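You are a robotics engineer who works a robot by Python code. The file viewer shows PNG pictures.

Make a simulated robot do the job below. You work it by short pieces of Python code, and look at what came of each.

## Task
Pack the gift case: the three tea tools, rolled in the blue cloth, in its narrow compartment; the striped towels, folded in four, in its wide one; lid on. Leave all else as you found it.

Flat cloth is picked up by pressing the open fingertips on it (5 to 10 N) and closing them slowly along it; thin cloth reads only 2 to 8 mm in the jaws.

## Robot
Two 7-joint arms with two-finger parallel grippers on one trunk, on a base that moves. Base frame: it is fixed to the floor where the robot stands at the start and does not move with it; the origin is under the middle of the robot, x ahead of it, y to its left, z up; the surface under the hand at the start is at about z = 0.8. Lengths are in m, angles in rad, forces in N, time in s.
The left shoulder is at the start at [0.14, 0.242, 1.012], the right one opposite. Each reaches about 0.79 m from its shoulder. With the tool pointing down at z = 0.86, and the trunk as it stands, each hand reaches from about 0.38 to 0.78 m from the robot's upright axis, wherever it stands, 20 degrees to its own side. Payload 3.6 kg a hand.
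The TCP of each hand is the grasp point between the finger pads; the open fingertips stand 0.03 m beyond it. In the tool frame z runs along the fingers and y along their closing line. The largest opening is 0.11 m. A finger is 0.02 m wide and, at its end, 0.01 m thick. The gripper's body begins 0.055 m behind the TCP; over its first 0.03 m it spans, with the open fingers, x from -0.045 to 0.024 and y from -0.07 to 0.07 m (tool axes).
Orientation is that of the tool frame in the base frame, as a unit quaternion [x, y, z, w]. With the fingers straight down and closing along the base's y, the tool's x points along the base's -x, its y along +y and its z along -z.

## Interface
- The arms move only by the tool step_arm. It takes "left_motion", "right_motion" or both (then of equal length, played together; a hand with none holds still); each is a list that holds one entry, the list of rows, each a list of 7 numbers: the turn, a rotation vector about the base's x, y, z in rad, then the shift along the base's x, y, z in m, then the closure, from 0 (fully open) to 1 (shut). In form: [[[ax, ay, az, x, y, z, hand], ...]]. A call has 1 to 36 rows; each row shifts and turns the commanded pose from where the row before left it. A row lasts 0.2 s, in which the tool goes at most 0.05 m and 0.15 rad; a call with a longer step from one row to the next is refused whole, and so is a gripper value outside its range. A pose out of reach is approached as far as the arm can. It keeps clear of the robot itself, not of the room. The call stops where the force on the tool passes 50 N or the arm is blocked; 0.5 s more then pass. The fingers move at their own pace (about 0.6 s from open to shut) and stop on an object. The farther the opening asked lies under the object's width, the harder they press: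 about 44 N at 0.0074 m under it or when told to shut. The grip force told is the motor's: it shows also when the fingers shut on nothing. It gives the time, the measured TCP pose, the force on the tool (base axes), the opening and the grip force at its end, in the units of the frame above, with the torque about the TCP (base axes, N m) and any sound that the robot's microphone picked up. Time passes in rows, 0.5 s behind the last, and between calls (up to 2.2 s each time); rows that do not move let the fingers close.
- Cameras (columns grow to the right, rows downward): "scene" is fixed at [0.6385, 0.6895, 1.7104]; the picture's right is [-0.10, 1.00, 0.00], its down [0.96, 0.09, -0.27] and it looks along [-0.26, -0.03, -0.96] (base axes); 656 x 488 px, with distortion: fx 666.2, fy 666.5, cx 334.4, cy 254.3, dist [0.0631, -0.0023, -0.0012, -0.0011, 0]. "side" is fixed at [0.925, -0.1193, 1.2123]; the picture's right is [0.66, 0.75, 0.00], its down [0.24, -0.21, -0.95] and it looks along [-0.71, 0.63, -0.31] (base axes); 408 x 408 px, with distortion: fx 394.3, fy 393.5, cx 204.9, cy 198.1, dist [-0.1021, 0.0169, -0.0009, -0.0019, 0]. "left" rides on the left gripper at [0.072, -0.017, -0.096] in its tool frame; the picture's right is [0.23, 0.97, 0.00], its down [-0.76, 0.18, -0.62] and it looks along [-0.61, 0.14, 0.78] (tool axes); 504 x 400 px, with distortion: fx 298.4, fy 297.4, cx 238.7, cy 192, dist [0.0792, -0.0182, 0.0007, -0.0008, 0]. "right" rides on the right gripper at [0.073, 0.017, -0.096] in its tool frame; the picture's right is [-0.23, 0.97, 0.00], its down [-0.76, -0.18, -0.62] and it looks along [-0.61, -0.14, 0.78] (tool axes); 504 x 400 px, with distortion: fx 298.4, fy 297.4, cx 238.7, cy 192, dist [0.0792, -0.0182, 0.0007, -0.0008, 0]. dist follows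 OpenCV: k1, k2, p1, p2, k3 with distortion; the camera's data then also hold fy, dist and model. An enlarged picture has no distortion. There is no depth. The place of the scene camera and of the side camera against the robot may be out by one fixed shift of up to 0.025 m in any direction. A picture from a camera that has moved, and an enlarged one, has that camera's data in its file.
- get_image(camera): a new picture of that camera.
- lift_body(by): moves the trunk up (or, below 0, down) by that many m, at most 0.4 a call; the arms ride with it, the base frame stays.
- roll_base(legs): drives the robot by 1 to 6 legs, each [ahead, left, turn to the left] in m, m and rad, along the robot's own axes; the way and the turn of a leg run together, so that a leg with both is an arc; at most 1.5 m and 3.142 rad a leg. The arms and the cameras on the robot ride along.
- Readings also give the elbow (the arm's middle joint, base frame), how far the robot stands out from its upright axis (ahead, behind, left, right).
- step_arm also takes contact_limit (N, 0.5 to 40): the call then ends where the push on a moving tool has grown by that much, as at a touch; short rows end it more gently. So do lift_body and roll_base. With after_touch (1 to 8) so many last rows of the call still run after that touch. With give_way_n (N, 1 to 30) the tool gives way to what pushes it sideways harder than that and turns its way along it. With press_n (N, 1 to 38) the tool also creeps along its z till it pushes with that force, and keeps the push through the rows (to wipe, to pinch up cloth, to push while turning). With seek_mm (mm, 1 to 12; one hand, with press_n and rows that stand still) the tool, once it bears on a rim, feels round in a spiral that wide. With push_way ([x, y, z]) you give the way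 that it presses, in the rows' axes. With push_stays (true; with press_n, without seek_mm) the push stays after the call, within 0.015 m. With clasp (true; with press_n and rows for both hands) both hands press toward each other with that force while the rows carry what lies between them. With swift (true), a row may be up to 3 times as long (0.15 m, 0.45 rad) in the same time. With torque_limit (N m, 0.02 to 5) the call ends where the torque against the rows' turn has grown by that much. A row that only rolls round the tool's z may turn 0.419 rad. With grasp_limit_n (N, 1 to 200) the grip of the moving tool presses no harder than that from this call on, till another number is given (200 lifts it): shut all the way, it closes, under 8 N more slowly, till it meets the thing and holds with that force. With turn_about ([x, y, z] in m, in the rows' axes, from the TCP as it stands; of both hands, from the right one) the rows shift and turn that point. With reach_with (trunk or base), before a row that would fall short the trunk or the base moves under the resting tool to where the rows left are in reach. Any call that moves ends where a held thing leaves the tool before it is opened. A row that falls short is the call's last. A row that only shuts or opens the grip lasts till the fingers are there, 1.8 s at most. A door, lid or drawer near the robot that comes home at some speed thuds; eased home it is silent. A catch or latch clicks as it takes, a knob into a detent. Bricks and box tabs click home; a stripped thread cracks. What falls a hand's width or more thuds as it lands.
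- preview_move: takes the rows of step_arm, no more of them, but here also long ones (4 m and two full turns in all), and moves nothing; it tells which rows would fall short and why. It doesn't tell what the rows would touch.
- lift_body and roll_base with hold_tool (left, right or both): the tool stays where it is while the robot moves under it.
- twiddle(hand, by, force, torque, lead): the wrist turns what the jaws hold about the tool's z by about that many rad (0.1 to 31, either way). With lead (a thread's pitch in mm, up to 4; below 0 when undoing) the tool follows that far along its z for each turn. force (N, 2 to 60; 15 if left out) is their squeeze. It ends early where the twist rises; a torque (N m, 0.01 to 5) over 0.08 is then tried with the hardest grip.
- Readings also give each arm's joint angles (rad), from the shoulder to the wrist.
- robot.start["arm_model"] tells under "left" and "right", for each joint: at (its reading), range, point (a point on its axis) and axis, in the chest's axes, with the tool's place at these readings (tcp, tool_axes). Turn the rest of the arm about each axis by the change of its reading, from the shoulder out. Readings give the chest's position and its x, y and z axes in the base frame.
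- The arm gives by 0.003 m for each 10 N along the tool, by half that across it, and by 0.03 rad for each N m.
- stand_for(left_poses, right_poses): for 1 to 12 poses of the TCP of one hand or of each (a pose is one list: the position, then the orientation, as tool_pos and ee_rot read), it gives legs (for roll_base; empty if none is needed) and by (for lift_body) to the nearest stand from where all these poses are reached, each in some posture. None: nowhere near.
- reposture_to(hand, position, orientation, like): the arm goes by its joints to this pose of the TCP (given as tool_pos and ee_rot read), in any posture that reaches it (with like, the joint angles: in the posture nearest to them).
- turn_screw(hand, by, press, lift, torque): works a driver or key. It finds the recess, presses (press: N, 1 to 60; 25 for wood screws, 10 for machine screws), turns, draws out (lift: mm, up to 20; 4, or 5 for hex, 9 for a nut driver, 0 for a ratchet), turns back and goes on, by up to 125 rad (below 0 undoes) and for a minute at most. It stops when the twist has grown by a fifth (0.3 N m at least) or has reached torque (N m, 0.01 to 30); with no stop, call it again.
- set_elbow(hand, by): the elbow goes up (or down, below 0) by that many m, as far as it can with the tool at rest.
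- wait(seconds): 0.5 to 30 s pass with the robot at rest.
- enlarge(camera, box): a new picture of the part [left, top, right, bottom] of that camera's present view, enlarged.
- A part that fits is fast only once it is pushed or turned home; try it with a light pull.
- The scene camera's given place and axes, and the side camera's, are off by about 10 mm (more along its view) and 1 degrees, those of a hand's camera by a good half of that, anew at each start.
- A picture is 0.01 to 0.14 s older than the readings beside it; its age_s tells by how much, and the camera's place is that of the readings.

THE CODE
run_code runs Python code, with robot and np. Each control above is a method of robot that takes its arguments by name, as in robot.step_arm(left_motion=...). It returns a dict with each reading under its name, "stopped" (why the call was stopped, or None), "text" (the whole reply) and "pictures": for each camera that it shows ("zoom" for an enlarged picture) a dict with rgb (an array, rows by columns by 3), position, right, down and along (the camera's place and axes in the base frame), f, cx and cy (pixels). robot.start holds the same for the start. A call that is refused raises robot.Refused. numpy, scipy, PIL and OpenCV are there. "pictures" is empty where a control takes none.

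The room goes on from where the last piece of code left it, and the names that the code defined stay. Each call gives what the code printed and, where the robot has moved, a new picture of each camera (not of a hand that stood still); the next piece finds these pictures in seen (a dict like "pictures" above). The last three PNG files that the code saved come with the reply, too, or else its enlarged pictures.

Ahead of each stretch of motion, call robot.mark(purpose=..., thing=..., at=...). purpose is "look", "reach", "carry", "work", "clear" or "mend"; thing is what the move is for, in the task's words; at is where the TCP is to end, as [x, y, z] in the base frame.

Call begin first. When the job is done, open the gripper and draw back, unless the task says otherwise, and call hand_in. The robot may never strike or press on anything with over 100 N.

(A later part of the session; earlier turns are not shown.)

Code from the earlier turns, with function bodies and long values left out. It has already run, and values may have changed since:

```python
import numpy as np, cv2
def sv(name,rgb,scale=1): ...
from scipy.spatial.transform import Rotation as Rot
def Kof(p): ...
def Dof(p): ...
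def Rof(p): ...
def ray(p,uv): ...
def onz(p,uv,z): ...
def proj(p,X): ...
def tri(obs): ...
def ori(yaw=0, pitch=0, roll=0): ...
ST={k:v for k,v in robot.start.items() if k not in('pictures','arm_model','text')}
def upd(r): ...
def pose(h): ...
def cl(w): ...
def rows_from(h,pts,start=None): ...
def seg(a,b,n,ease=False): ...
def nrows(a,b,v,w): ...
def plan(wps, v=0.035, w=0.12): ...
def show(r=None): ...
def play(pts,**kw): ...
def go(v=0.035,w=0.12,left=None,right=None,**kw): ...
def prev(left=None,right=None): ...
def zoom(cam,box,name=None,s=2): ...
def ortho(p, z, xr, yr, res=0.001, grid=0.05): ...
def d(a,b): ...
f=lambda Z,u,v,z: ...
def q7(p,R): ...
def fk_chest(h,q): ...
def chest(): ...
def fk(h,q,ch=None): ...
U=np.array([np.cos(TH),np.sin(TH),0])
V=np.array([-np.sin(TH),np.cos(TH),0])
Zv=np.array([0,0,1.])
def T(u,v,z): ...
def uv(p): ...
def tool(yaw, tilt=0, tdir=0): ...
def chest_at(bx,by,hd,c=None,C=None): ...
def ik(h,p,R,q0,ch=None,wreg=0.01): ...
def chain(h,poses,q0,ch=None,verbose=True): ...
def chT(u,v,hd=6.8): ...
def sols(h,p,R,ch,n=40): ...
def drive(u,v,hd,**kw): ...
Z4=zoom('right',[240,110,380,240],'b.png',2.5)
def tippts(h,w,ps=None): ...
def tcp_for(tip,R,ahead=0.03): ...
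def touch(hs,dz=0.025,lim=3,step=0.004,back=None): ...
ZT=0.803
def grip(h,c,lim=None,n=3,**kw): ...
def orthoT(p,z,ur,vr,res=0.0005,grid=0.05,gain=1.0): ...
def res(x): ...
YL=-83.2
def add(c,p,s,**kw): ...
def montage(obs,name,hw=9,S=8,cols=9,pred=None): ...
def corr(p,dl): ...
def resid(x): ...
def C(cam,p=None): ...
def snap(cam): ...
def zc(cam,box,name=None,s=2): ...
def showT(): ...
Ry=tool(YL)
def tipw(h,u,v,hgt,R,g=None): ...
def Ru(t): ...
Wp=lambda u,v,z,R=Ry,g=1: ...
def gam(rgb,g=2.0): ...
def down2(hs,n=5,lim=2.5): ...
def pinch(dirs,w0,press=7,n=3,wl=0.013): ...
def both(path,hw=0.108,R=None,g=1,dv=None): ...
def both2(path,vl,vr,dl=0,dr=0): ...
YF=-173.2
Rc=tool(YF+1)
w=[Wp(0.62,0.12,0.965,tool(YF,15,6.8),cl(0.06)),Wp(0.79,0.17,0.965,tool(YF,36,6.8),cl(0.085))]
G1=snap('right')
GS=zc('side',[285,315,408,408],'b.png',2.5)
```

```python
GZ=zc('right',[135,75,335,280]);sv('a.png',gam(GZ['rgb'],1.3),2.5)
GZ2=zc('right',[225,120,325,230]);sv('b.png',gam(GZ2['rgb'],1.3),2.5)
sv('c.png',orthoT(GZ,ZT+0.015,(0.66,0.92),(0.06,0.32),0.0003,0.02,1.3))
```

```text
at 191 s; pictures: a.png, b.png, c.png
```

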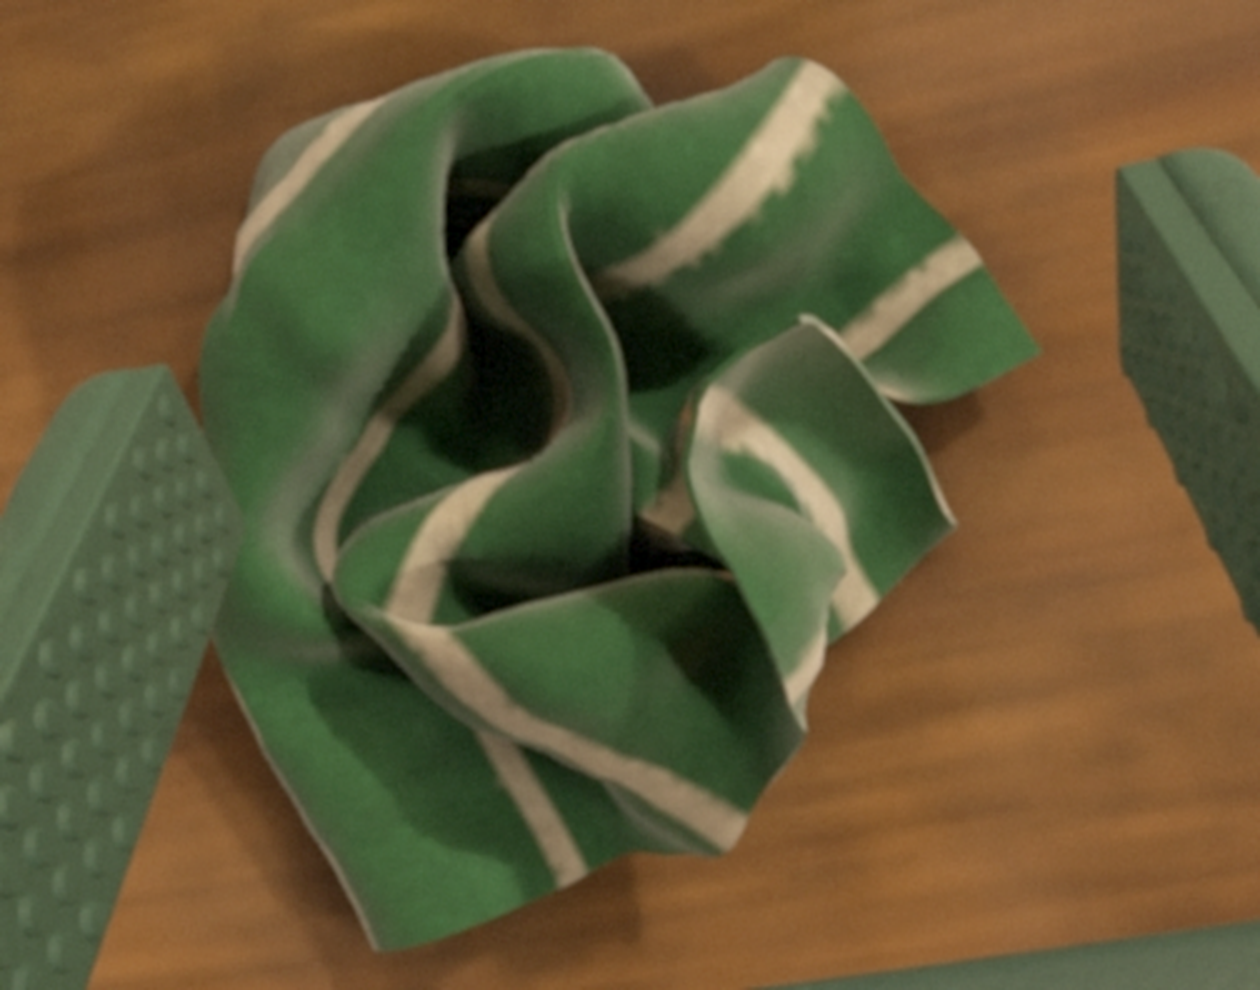

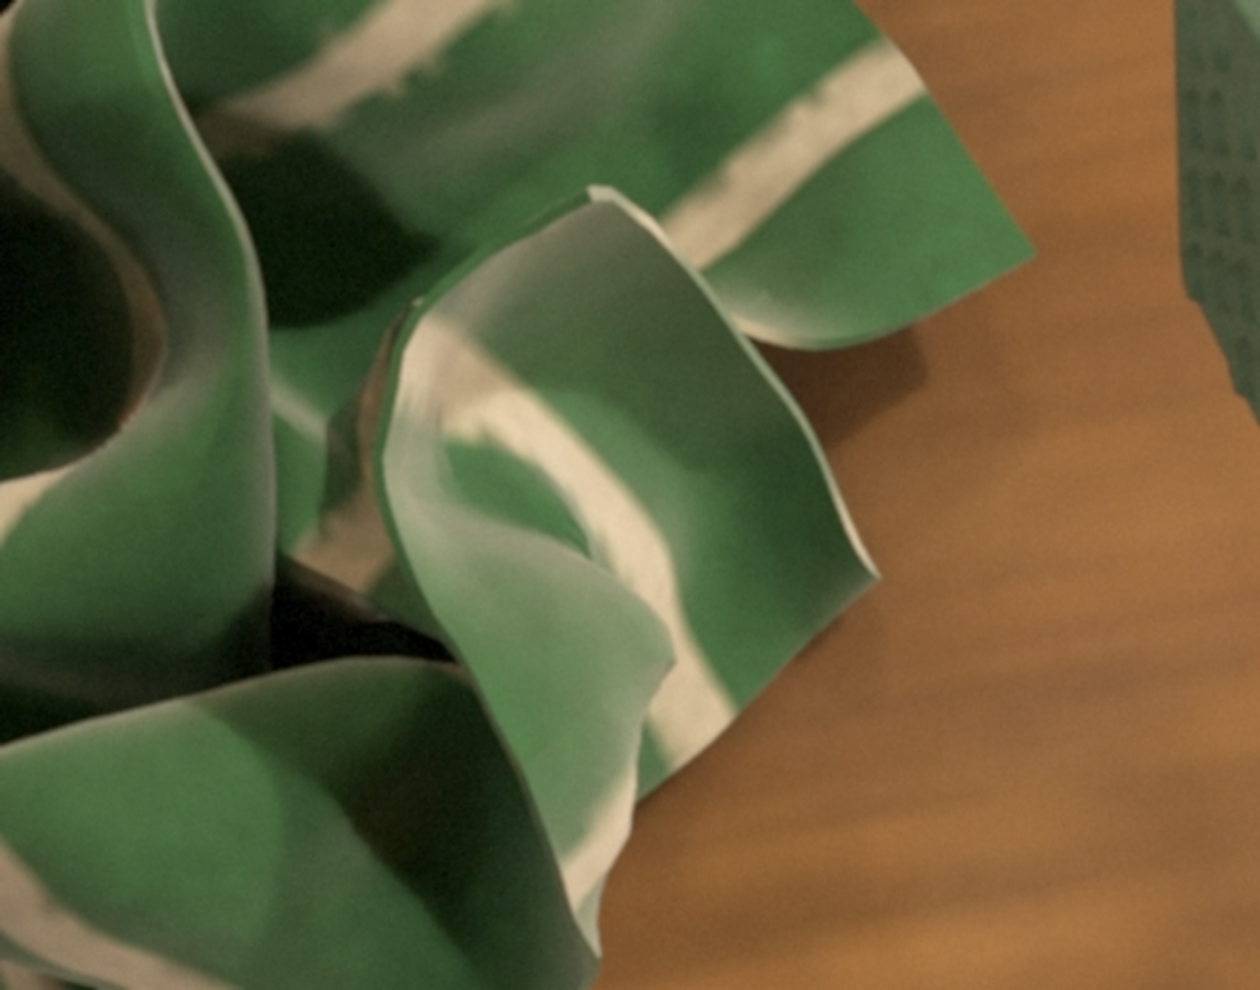

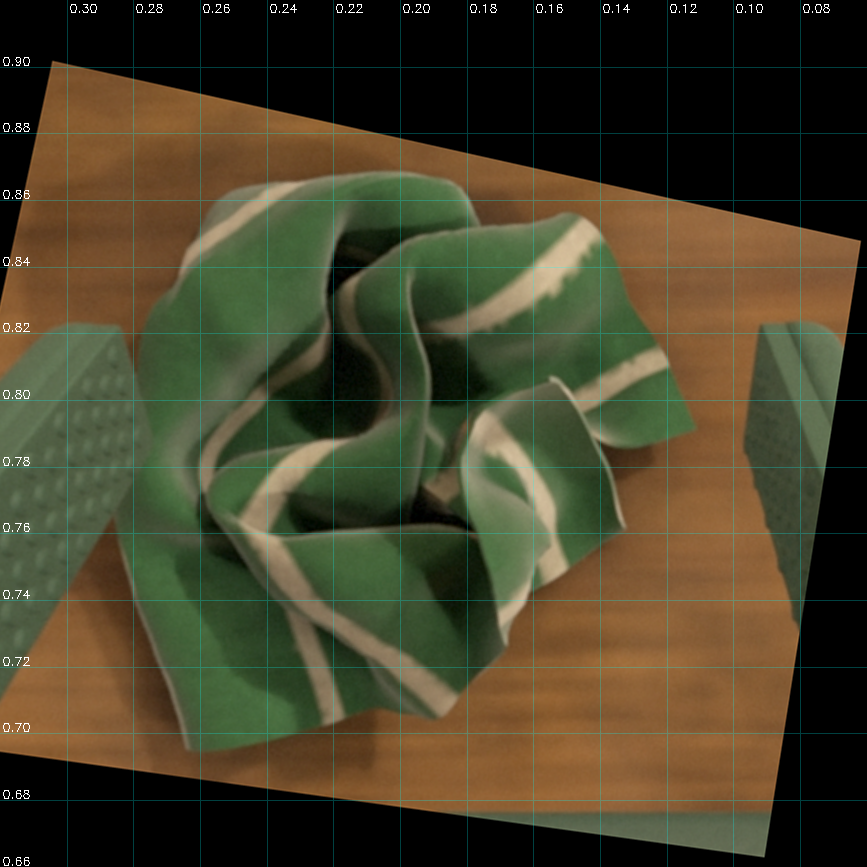

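```python
Z4c=C('right',Z4)
def tr(n,*obs):
    X,e=tri([(p,np.array(q)/2.5) for p,q in obs]);print(n,uv(X)-[0,0,ZT],e);return X
tr('G1',(GZ,(1040,351)),(Z4c,(283,709)))
tr('G1 stripe end',(GZ,(970,250)),(Z4c,(333,744)))
tr('G1 stripe4 end',(GZ,(818,66)),(Z4c,(440,845)))
tr('G2',(GZ,(956,523)),(Z4c,(328,594)),(GS,(183,955)))
tr('G2 stripe end',(GZ,(858,620)),(Z4c,(390,530)),(GS,(161,838)))
tr('flap apex',(GZ,(803,317)),(Z4c,(472,832)))
tr('near-left',(GZ,(378,950)),(Z4c,(797,255)),(GS,(205,346)))
tr('stripe3 end',(GZ,(735,835)),(Z4c,(490,445)),(GS,(75,530)))
tr('stripe2 end',(GZ,(570,882)),(Z4c,(622,331)),(GS,(135,495)))
```

```text
G1 [0.7915 0.1114 0.0139] [0.0003 0.0003]
G1 stripe end [0.8138 0.1205 0.0076] [0.0004 0.0004]
G1 stripe4 end [0.8525 0.1428 0.0172] [0.0006 0.0006]
G2 [0.7619 0.1316 0.0052] [0.0006 0.0011 0.0008]
G2 stripe end [0.7465 0.153  0.0036] [0.0017 0.0016 0.0015]
flap apex [0.801  0.1551 0.0671] [0.0004 0.0004]
near-left [0.6939 0.2647 0.0106] [0.0001 0.0005 0.0005]
stripe3 end [0.7113 0.1833 0.0274] [0.0011 0.0015 0.0018]
stripe2 end [0.7028 0.2213 0.0071] [0.0017 0.0011 0.0015]
at 191 s; pictures: none, as the robot has not moved
```

```python
Rg1=tool(YF,24,6.8)
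robot.mark(purpose='reach',thing='the green striped towel',at=T(0.797,0.121,0.835).tolist())
r=go(v=[0.035,0.02],right=[Wp(0.808,0.116,0.88,Rg1,cl(0.03)),Wp(0.809,0.119,0.835,Rg1,cl(0.03))]);showT()
z=zc('right',[110,30,380,270],'a.png',2.5)
sv('b.png',orthoT(snap('right'),ZT+0.012,(0.72,0.88),(0.05,0.22),0.0002,0.01,1.3))
```

```text
>> right joints allow a turn about the tool's z of: [2.967, -3.142]
left uvz [0.5593 0.6797 0.9581] tip [0.5593 0.6796 0.9281] F [-0.5, 0.0, -0.6] w 0.0316 gf 0.0 elb [0.2401, 0.9099, 1.127] q [1.628, 1.011, -1.4, 1.864, 2.197, -2.023, -0.058]
right uvz [0.7969 0.1186 0.8619] tip [0.8093 0.1189 0.8346] F [-0.2, -0.3, 0.0] w 0.03 gf 0.1 elb [0.441, 0.0889, 1.102] q [1.623, 0.442, -1.728, 0.833, -2.002, 1.105, 0.175]
t 192.6 stopped None
at 193 s; pictures: scene, right, side, a.png, b.png
```

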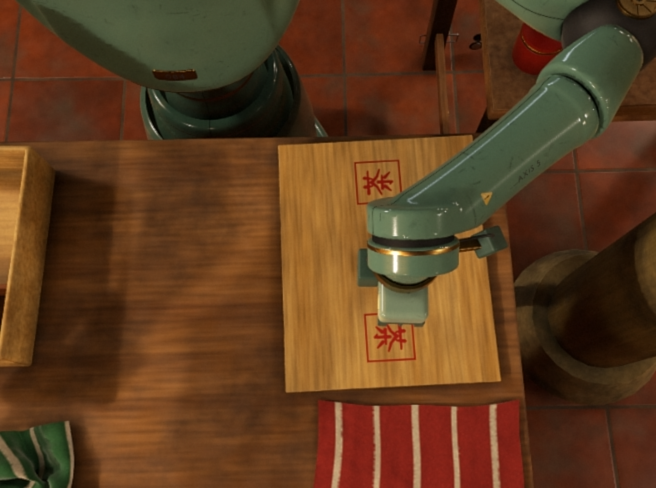

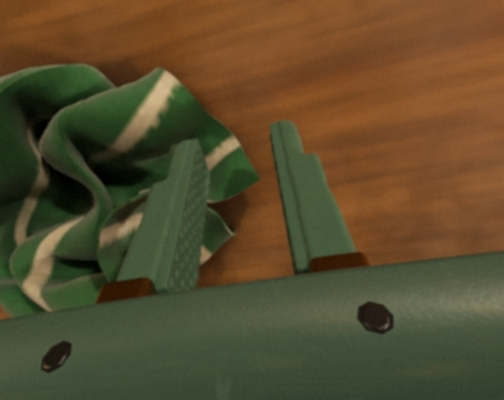

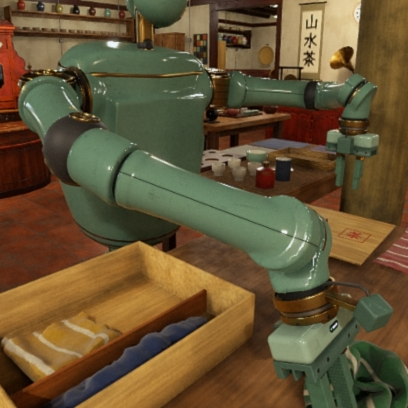

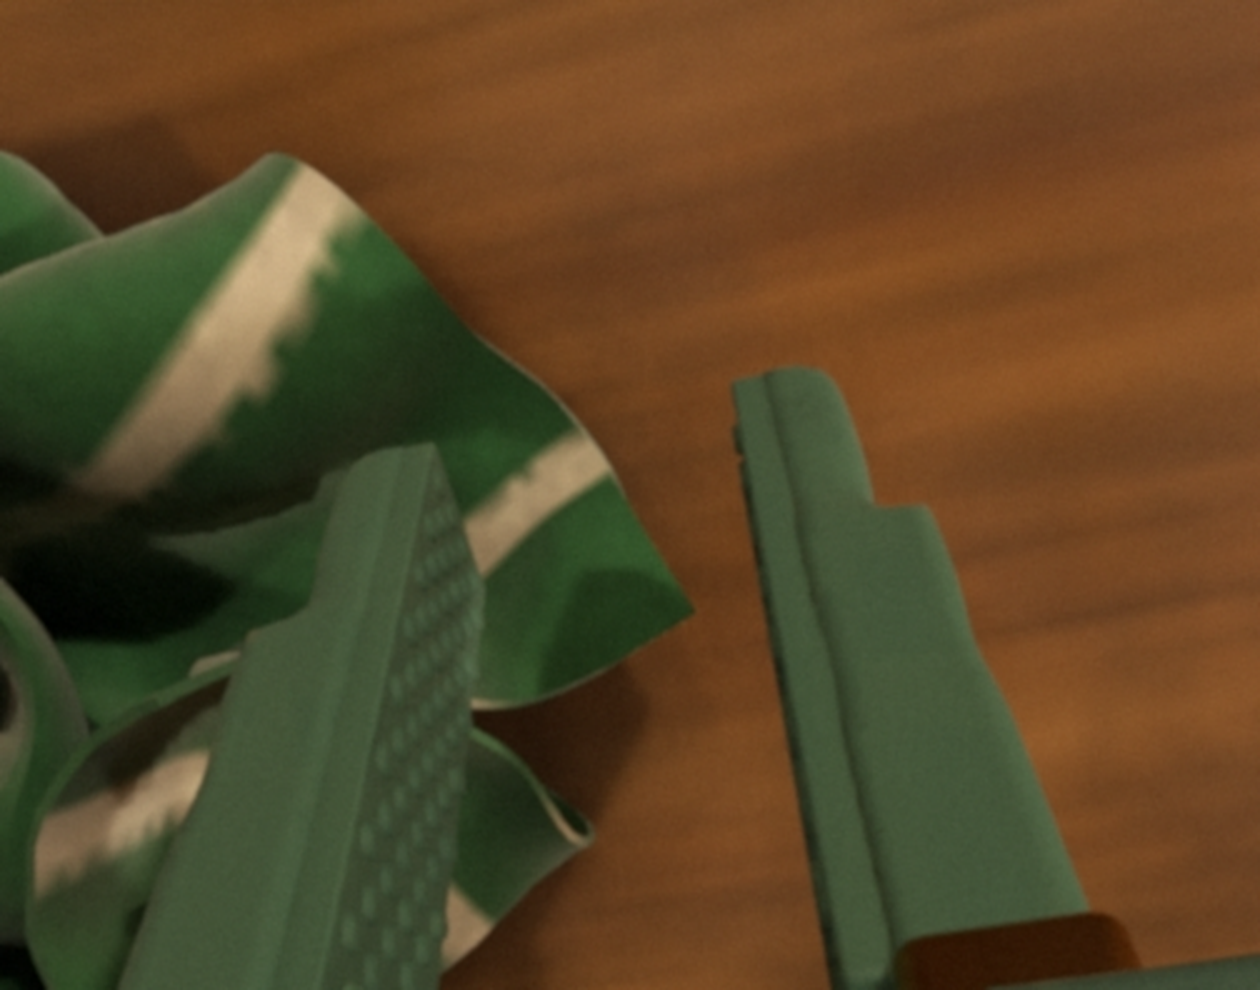

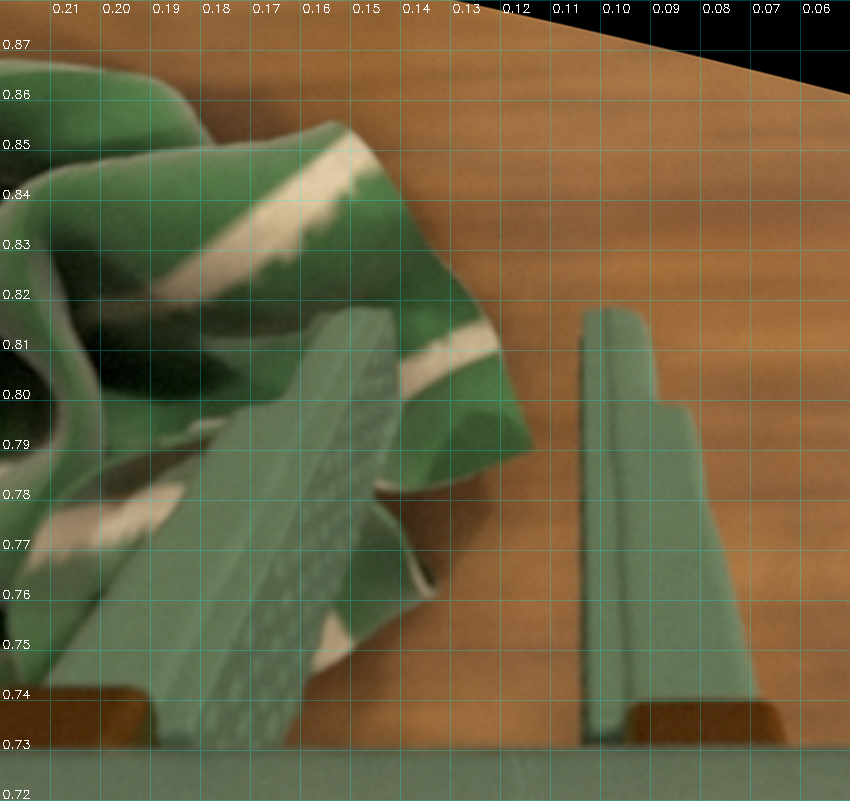

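```python
r=go(v=0.01,right=[Wp(0.808,0.1235,0.813,Rg1,cl(0.03))])
down2(['right'],6);showT()
robot.mark(purpose='work',thing='the green striped towel',at=T(0.796,0.135,0.835).tolist())
pinch({'right':V},0.03,press=6,n=2,wl=0.014);showT()
zc('right',[110,30,380,270],'a.png',2)
r=go(v=0.012,right=[Wp(0.806,0.128,0.86,Rg1,1)]);showT()
zc('right',[110,30,380,270],'b.png',2);zc('side',[260,270,408,408],'c.png',2.5);
```

```text
>> right joints allow a turn about the tool's z of: [2.967, -3.142]
touch
left uvz [0.5591 0.6798 0.9581] tip [0.5592 0.6797 0.9281] F [-0.3, 0.1, -0.6] w 0.0316 gf 0.1 elb [0.2401, 0.9099, 1.127] q [1.628, 1.011, -1.4, 1.864, 2.197, -2.023, -0.058]
right uvz [0.7961 0.1232 0.8367] tip [0.8081 0.1231 0.8092] F [-0.2, -0.1, -0.2] w 0.03 gf 0.1 elb [0.4411, 0.1009, 1.0881] q [1.578, 0.4, -1.73, 0.77, -2.004, 1.073, 0.182]
t 195.0 stopped stopped in row 5 (right hand): the force on the tool changed by as much as was asked; the commanded pose now lies on the row's line, as far along as the tool got
pinch {'right': (0.002, 43.9, 7.3)} None
left uvz [0.5588 0.6798 0.9583] tip [0.5589 0.6798 0.9283] F [-0.4, 0.0, -0.6] w 0.0316 gf 0.2 elb [0.2401, 0.9099, 1.127] q [1.628, 1.011, -1.4, 1.864, 2.197, -2.023, -0.058]
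right uvz [0.7977 0.1356 0.8359] tip [0.8099 0.1354 0.8085] F [0.2, -2.3, 7.3] w 0.002 gf 43.9 elb [0.4431, 0.1102, 1.0869] q [1.576, 0.372, -1.733, 0.761, -2.019, 1.066, 0.209]
t 196.9 stopped None
>> right joints allow a turn about the tool's z of: [3.142, -3.142]
left uvz [0.5593 0.6798 0.9581] tip [0.5594 0.6797 0.9281] F [-0.5, 0.0, -0.5] w 0.0316 gf 0.1 elb [0.2401, 0.9099, 1.127] q [1.628, 1.011, -1.4, 1.864, 2.197, -2.023, -0.058]
right uvz [0.7933 0.1291 0.8848] tip [0.8052 0.1292 0.8573] F [0.7, -0.2, 0.0] w 0.002 gf 43.8 elb [0.4419, 0.087, 1.1171] q [1.674, 0.447, -1.744, 0.89, -2.016, 1.169, 0.202]
t 198.4 stopped None
at 198 s; pictures: scene, right, side, a.png, b.png, c.png
```

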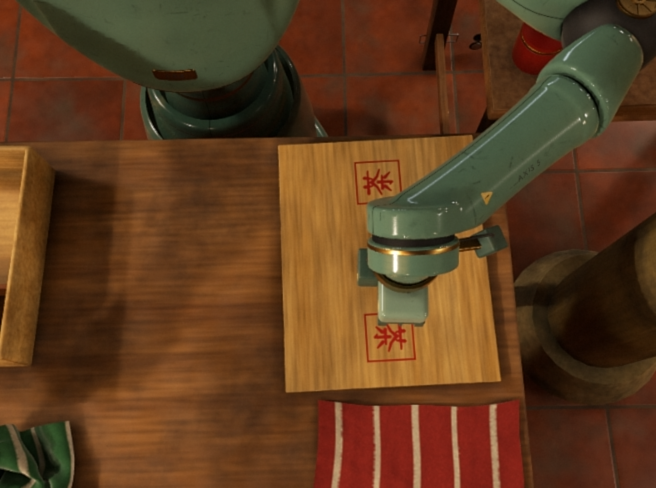

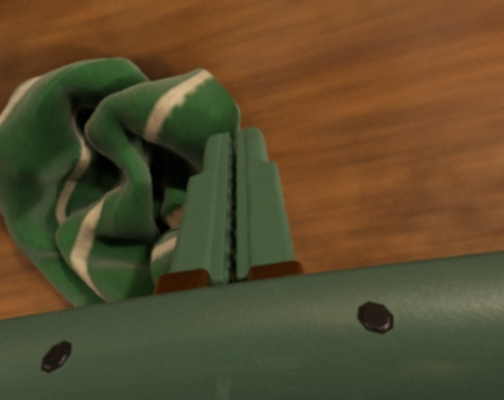

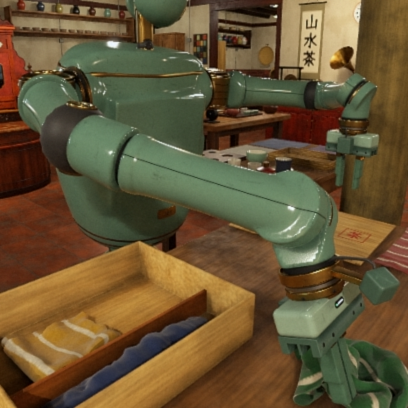

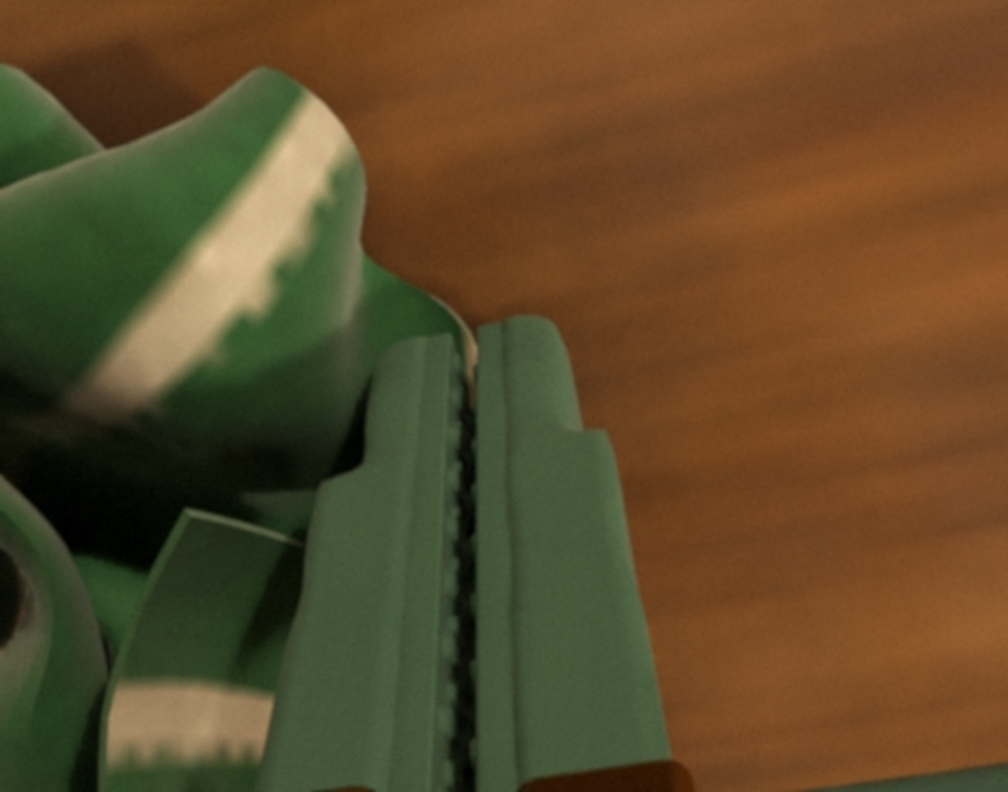

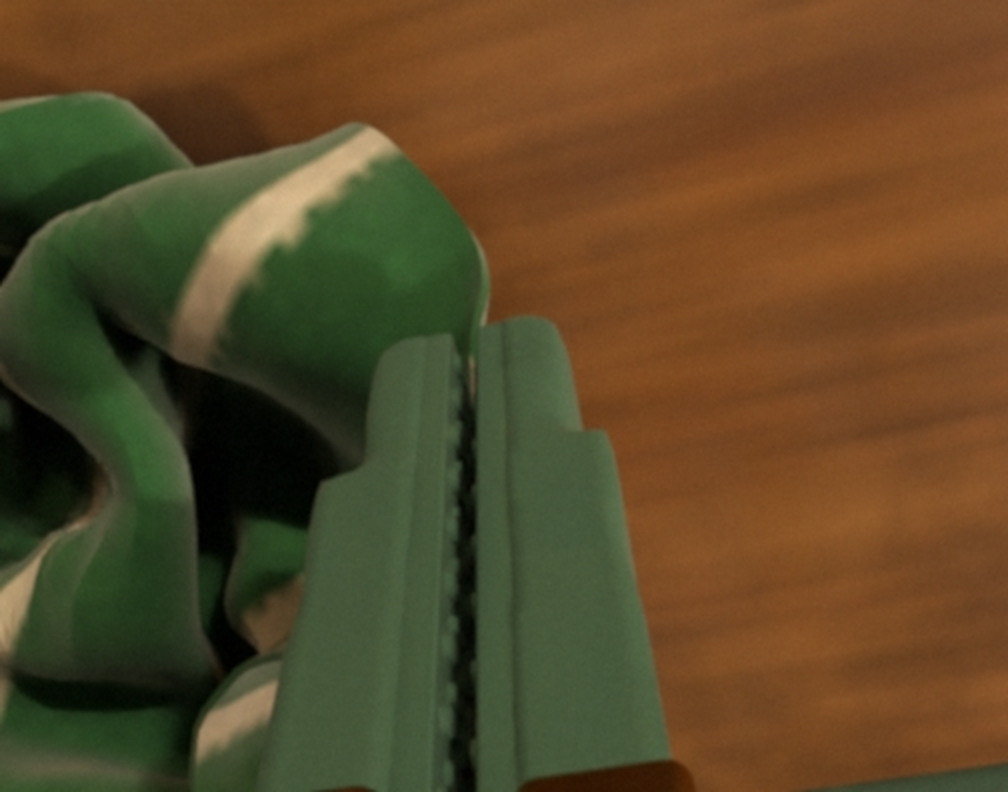

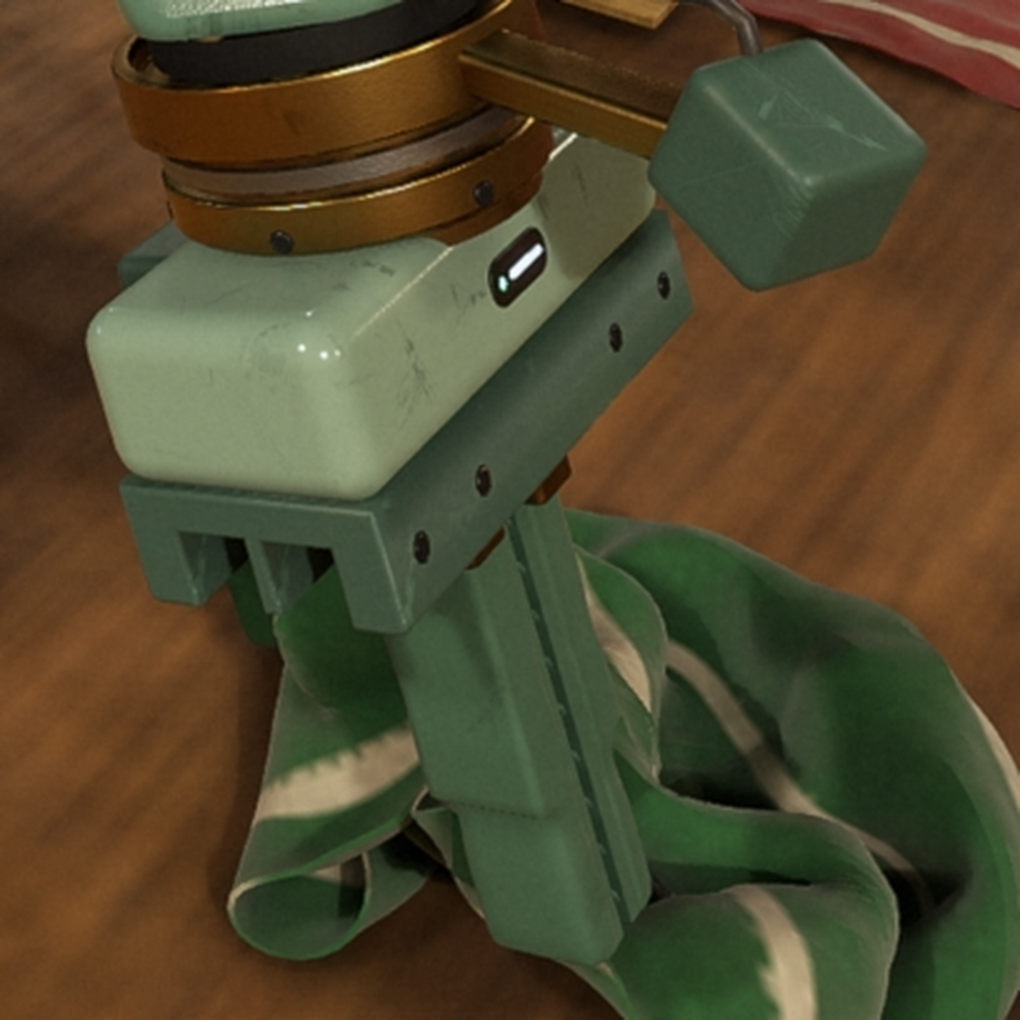

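```python
robot.mark(purpose='work',thing='the green striped towel',at=T(0.56,0.32,1.22).tolist())
w=[Wp(0.785,0.17,1.0,tool(YF+15,22,6.8)),Wp(0.71,0.27,1.15,tool(YF+55,14,6.8)),Wp(0.56,0.32,1.19,Ry)]
prev(right=w)
r=go(v=0.03,right=w);showT()
H1={c:snap(c) for c in('scene','side','left','right')}
HS=zc('side',[190,70,370,320],'a.png',2.5)
HC=zc('scene',[0,150,240,400],'b.png',2)
```

```text
every row is in reach
>> right joints allow a turn about the tool's z of: [4.363, -1.571]
left uvz [0.5593 0.6798 0.958 ] tip [0.5594 0.6797 0.928 ] F [-0.7, -0.1, -0.4] w 0.0316 gf 0.0 elb [0.2401, 0.9099, 1.127] q [1.628, 1.011, -1.4, 1.864, 2.197, -2.023, -0.058]
right uvz [0.5603 0.3208 1.2195] tip [0.5605 0.3208 1.1895] F [0.0, 0.1, -0.7] w 0.002 gf 43.8 elb [0.38, 0.1379, 1.345] q [2.477, 0.257, -1.796, 1.304, -1.642, 2.149, -1.295]
t 202.6 stopped None
at 203 s; pictures: scene, right, side, a.png, b.png
```

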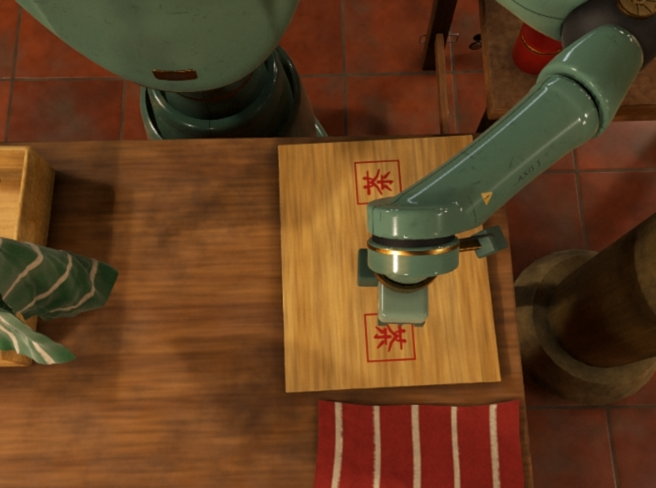

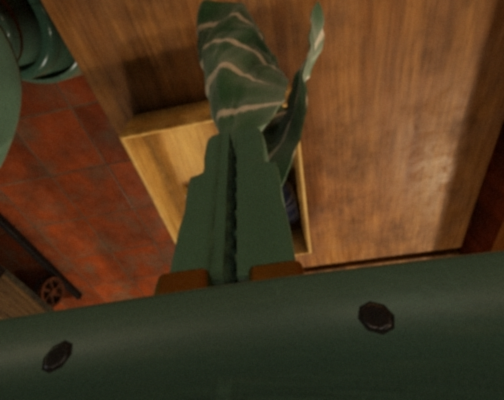

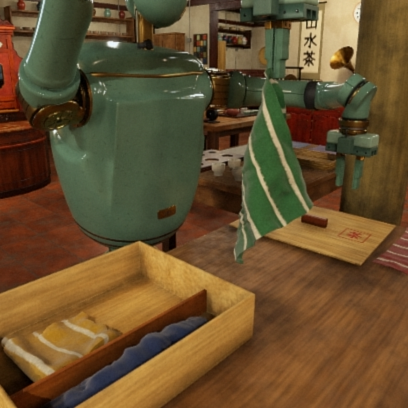

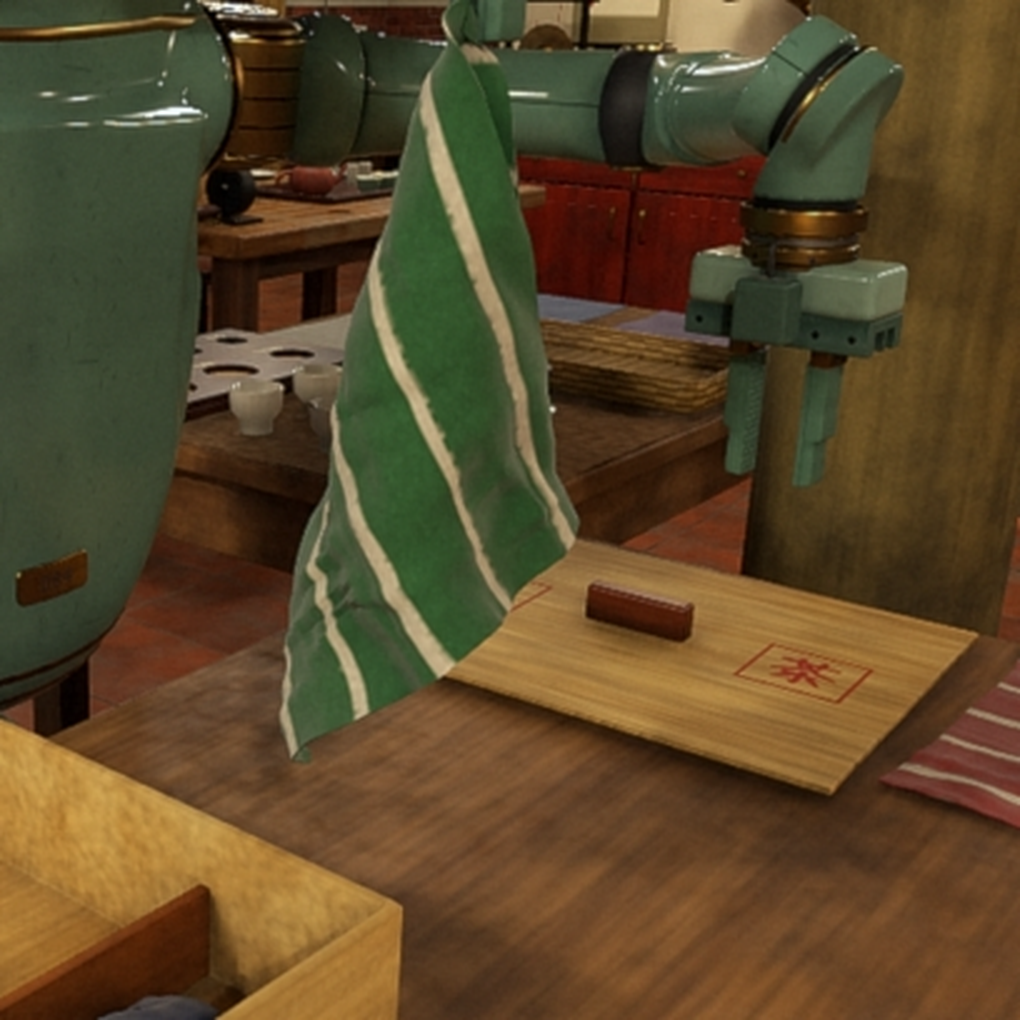

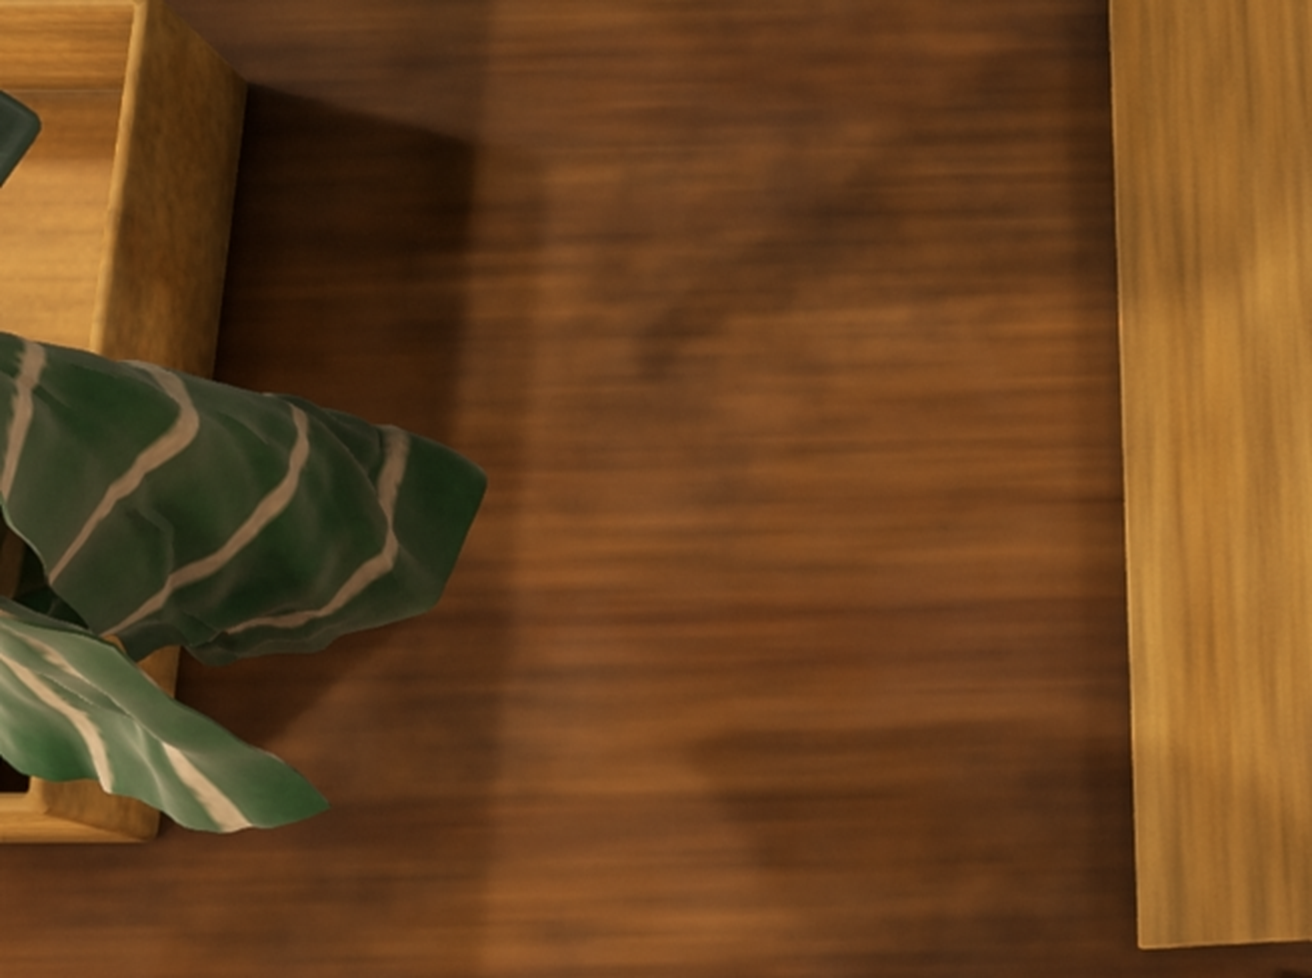

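```python
HR=zc('right',[180,0,350,190]);sv('a.png',gam(HR['rgb'],1.4),2.5)
HS2=zc('side',[270,150,340,240],'b.png',2.5)
HC2=zc('scene',[0,290,100,380],'c.png',2)
```

```text
at 206 s; pictures: a.png, b.png, c.png
```

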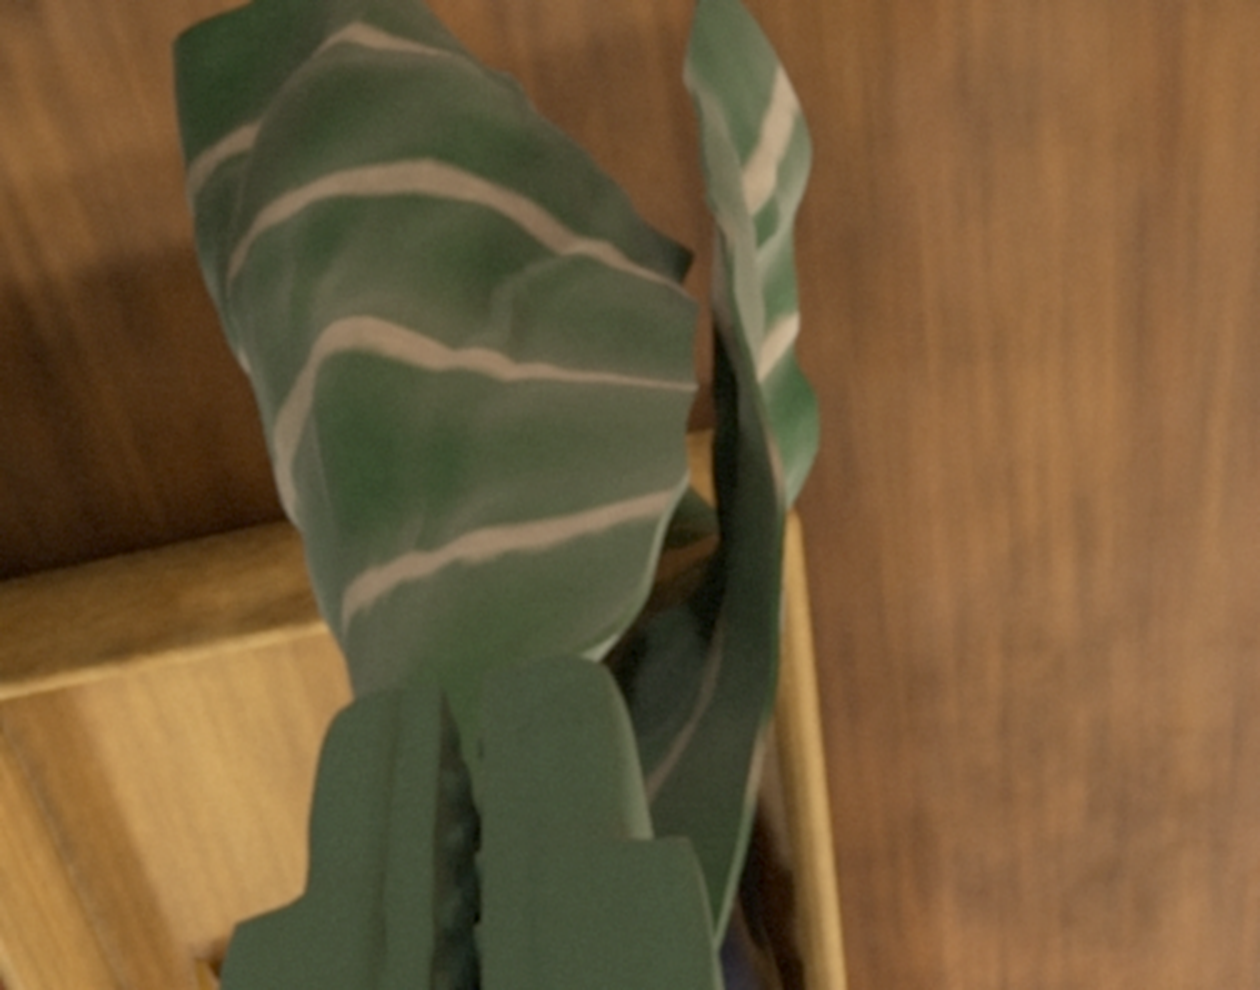

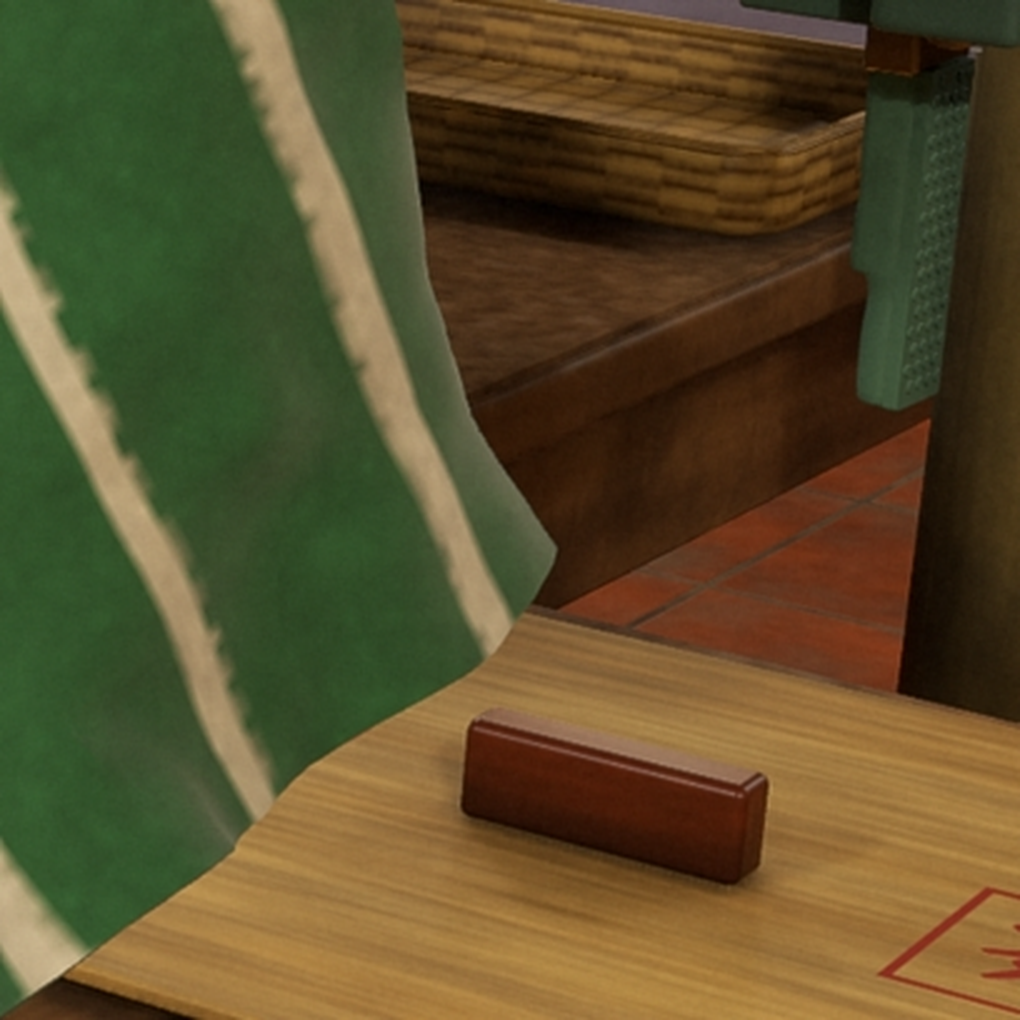

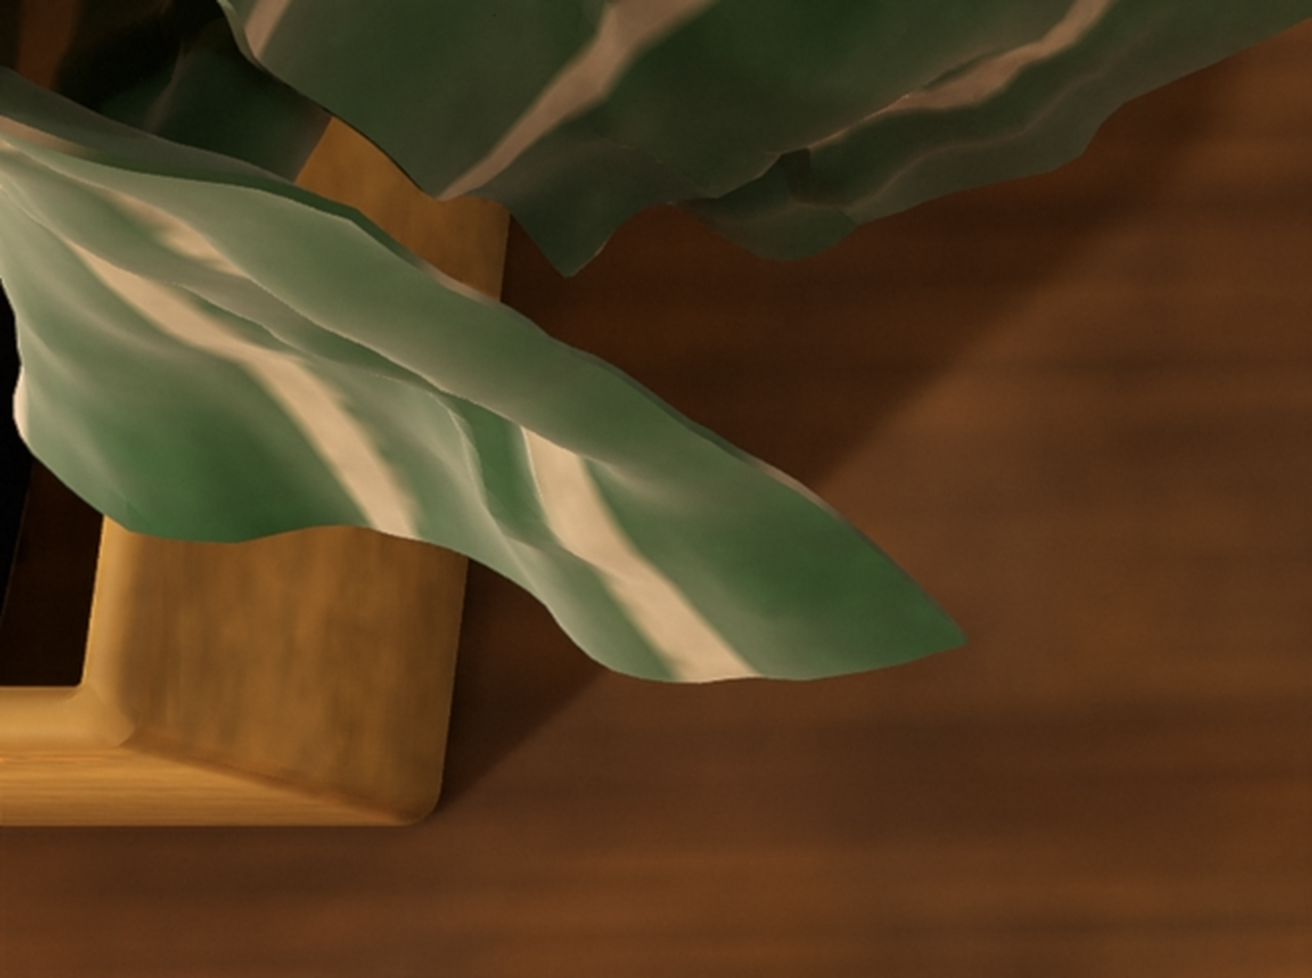

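```python
def tr(n,*obs):
    X,e=tri([(p,np.array(q)/s) for p,q,s in obs]);print(n,uv(X),e);return X
c2=tr('corner',(HS2,(557,548),2.5),(HC2,(968,640),2))
s5=tr('s5',(HS2,(503,635),2.5),(HC2,(715,678),2),(HR,(787,82),2.5))
s4=tr('s4',(HS2,(262,808),2.5),(HC2,(392,532),2),(HR,(797,325),2.5))
# side edge: match along epipolar curves
edgeS=[(520,490),(470,405),(428,275),(415,150),(400,10)]
edgeC=np.array([(968,640),(900,570),(820,500),(740,450),(660,400),(560,340),(470,295),(410,262),(355,212),(290,180),(180,140),(60,95)],float)
dense=np.vstack([np.linspace(edgeC[i],edgeC[i+1],20) for i in range(len(edgeC)-1)])
for q in edgeS:
    best=min((tri([(HS2,np.array(q)/2.5),(HC2,x/2)]) for x in dense),key=lambda t:t[1][0]);print(q,uv(best[0]),best[1])
```

```text
corner [0.6284 0.3461 1.002 ] [0.0014 0.0014]
s5 [0.6269 0.3267 0.9936] [0.0022 0.0088 0.0096]
s4 [0.6174 0.2827 0.9774] [0.0009 0.0039 0.0039]
(520, 490) [0.6225 0.3411 1.0115] [0.0001 0.0001]
(470, 405) [0.6165 0.3352 1.0246] [0.0001 0.0001]
(428, 275) [0.6112 0.3292 1.0445] [0.0001 0.0001]
(415, 150) [0.6087 0.3266 1.0633] [0.0001 0.0001]
(400, 10) [0.6058 0.3245 1.0836] [0. 0.]
at 206 s; pictures: none, as the robot has not moved
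```

```python
Tm=np.stack([U,V,Zv],1)
def frameT(z,y):
    z=np.array(z,float);z/=np.linalg.norm(z);y=np.array(y,float);y-=z*(y@z);y/=np.linalg.norm(y)
    return Rot.from_matrix(Tm@np.stack([np.cross(y,z),y,z],1))
zg=np.array([-0.04,-0.87,-0.49]);RL=frameT(zg,(0.95,-0.17,0.24));zg/=np.linalg.norm(zg)
tipL=np.array([0.621,0.321,1.0])
pre=tipL-zg*0.075
w=[Wp(0.60,0.53,1.0,tool(YL,30,-83.2),cl(0.045)),Wp(*pre,RL,cl(0.045))]
prev(left=w+[Wp(*tipL,RL),Wp(0.53,0.485,1.075,Ry)])
chain('left',[(p,R) for p,R,g in w+[Wp(*tipL,RL),Wp(0.53,0.485,1.075,Ry)]],ST['left_joint angles'])
robot.mark(purpose='reach',thing='the green striped towel',at=Wp(*tipL,RL)[0].tolist())
r=go(v=0.035,left=w);showT()
zc('left',[100,20,400,290],'a.png',2.5);zc('side',[230,100,390,280],'b.png',2.5);
```

```text
every row is in reach
[0.531 0.612 1.026] err 0.000 q [ 1.59  0.79 -1.19  1.67  2.35 -1.73 -0.17] elb [0.29 0.87 1.12] d 0.45
[0.572 0.484 1.051] err 0.000 q [ 1.35  0.5  -0.93  1.5   2.31 -1.4  -0.69] elb [0.33 0.8  1.05] d 0.48
[0.577 0.418 1.015] err 0.000 q [ 1.31  0.35 -0.99  1.45  2.15 -1.29 -0.71] elb [0.35 0.76 1.03] d 0.49
[0.469 0.544 1.105] err 0.000 q [ 2.17  0.5  -1.61  1.77  2.64 -2.03  0.38] elb [0.33 0.8  1.26] d 0.43
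>> left joints allow a turn about the tool's z of: [2.967, -4.189]
left uvz [0.626  0.4124 1.0517] tip [0.6248 0.3863 1.0369] F [-0.8, -0.6, -1.1] w 0.0456 gf 0.1 elb [0.3329, 0.8, 1.049] q [1.349, 0.496, -0.929, 1.501, 2.306, -1.412, -0.681]
right uvz [0.5602 0.3204 1.2195] tip [0.5604 0.3205 1.1895] F [-0.4, 0.1, -0.7] w 0.002 gf 44.2 elb [0.38, 0.137, 1.3451] q [2.477, 0.257, -1.796, 1.306, -1.642, 2.147, -1.292]
t 211.2 stopped None
at 212 s; pictures: scene, left, side, a.png, b.png
```

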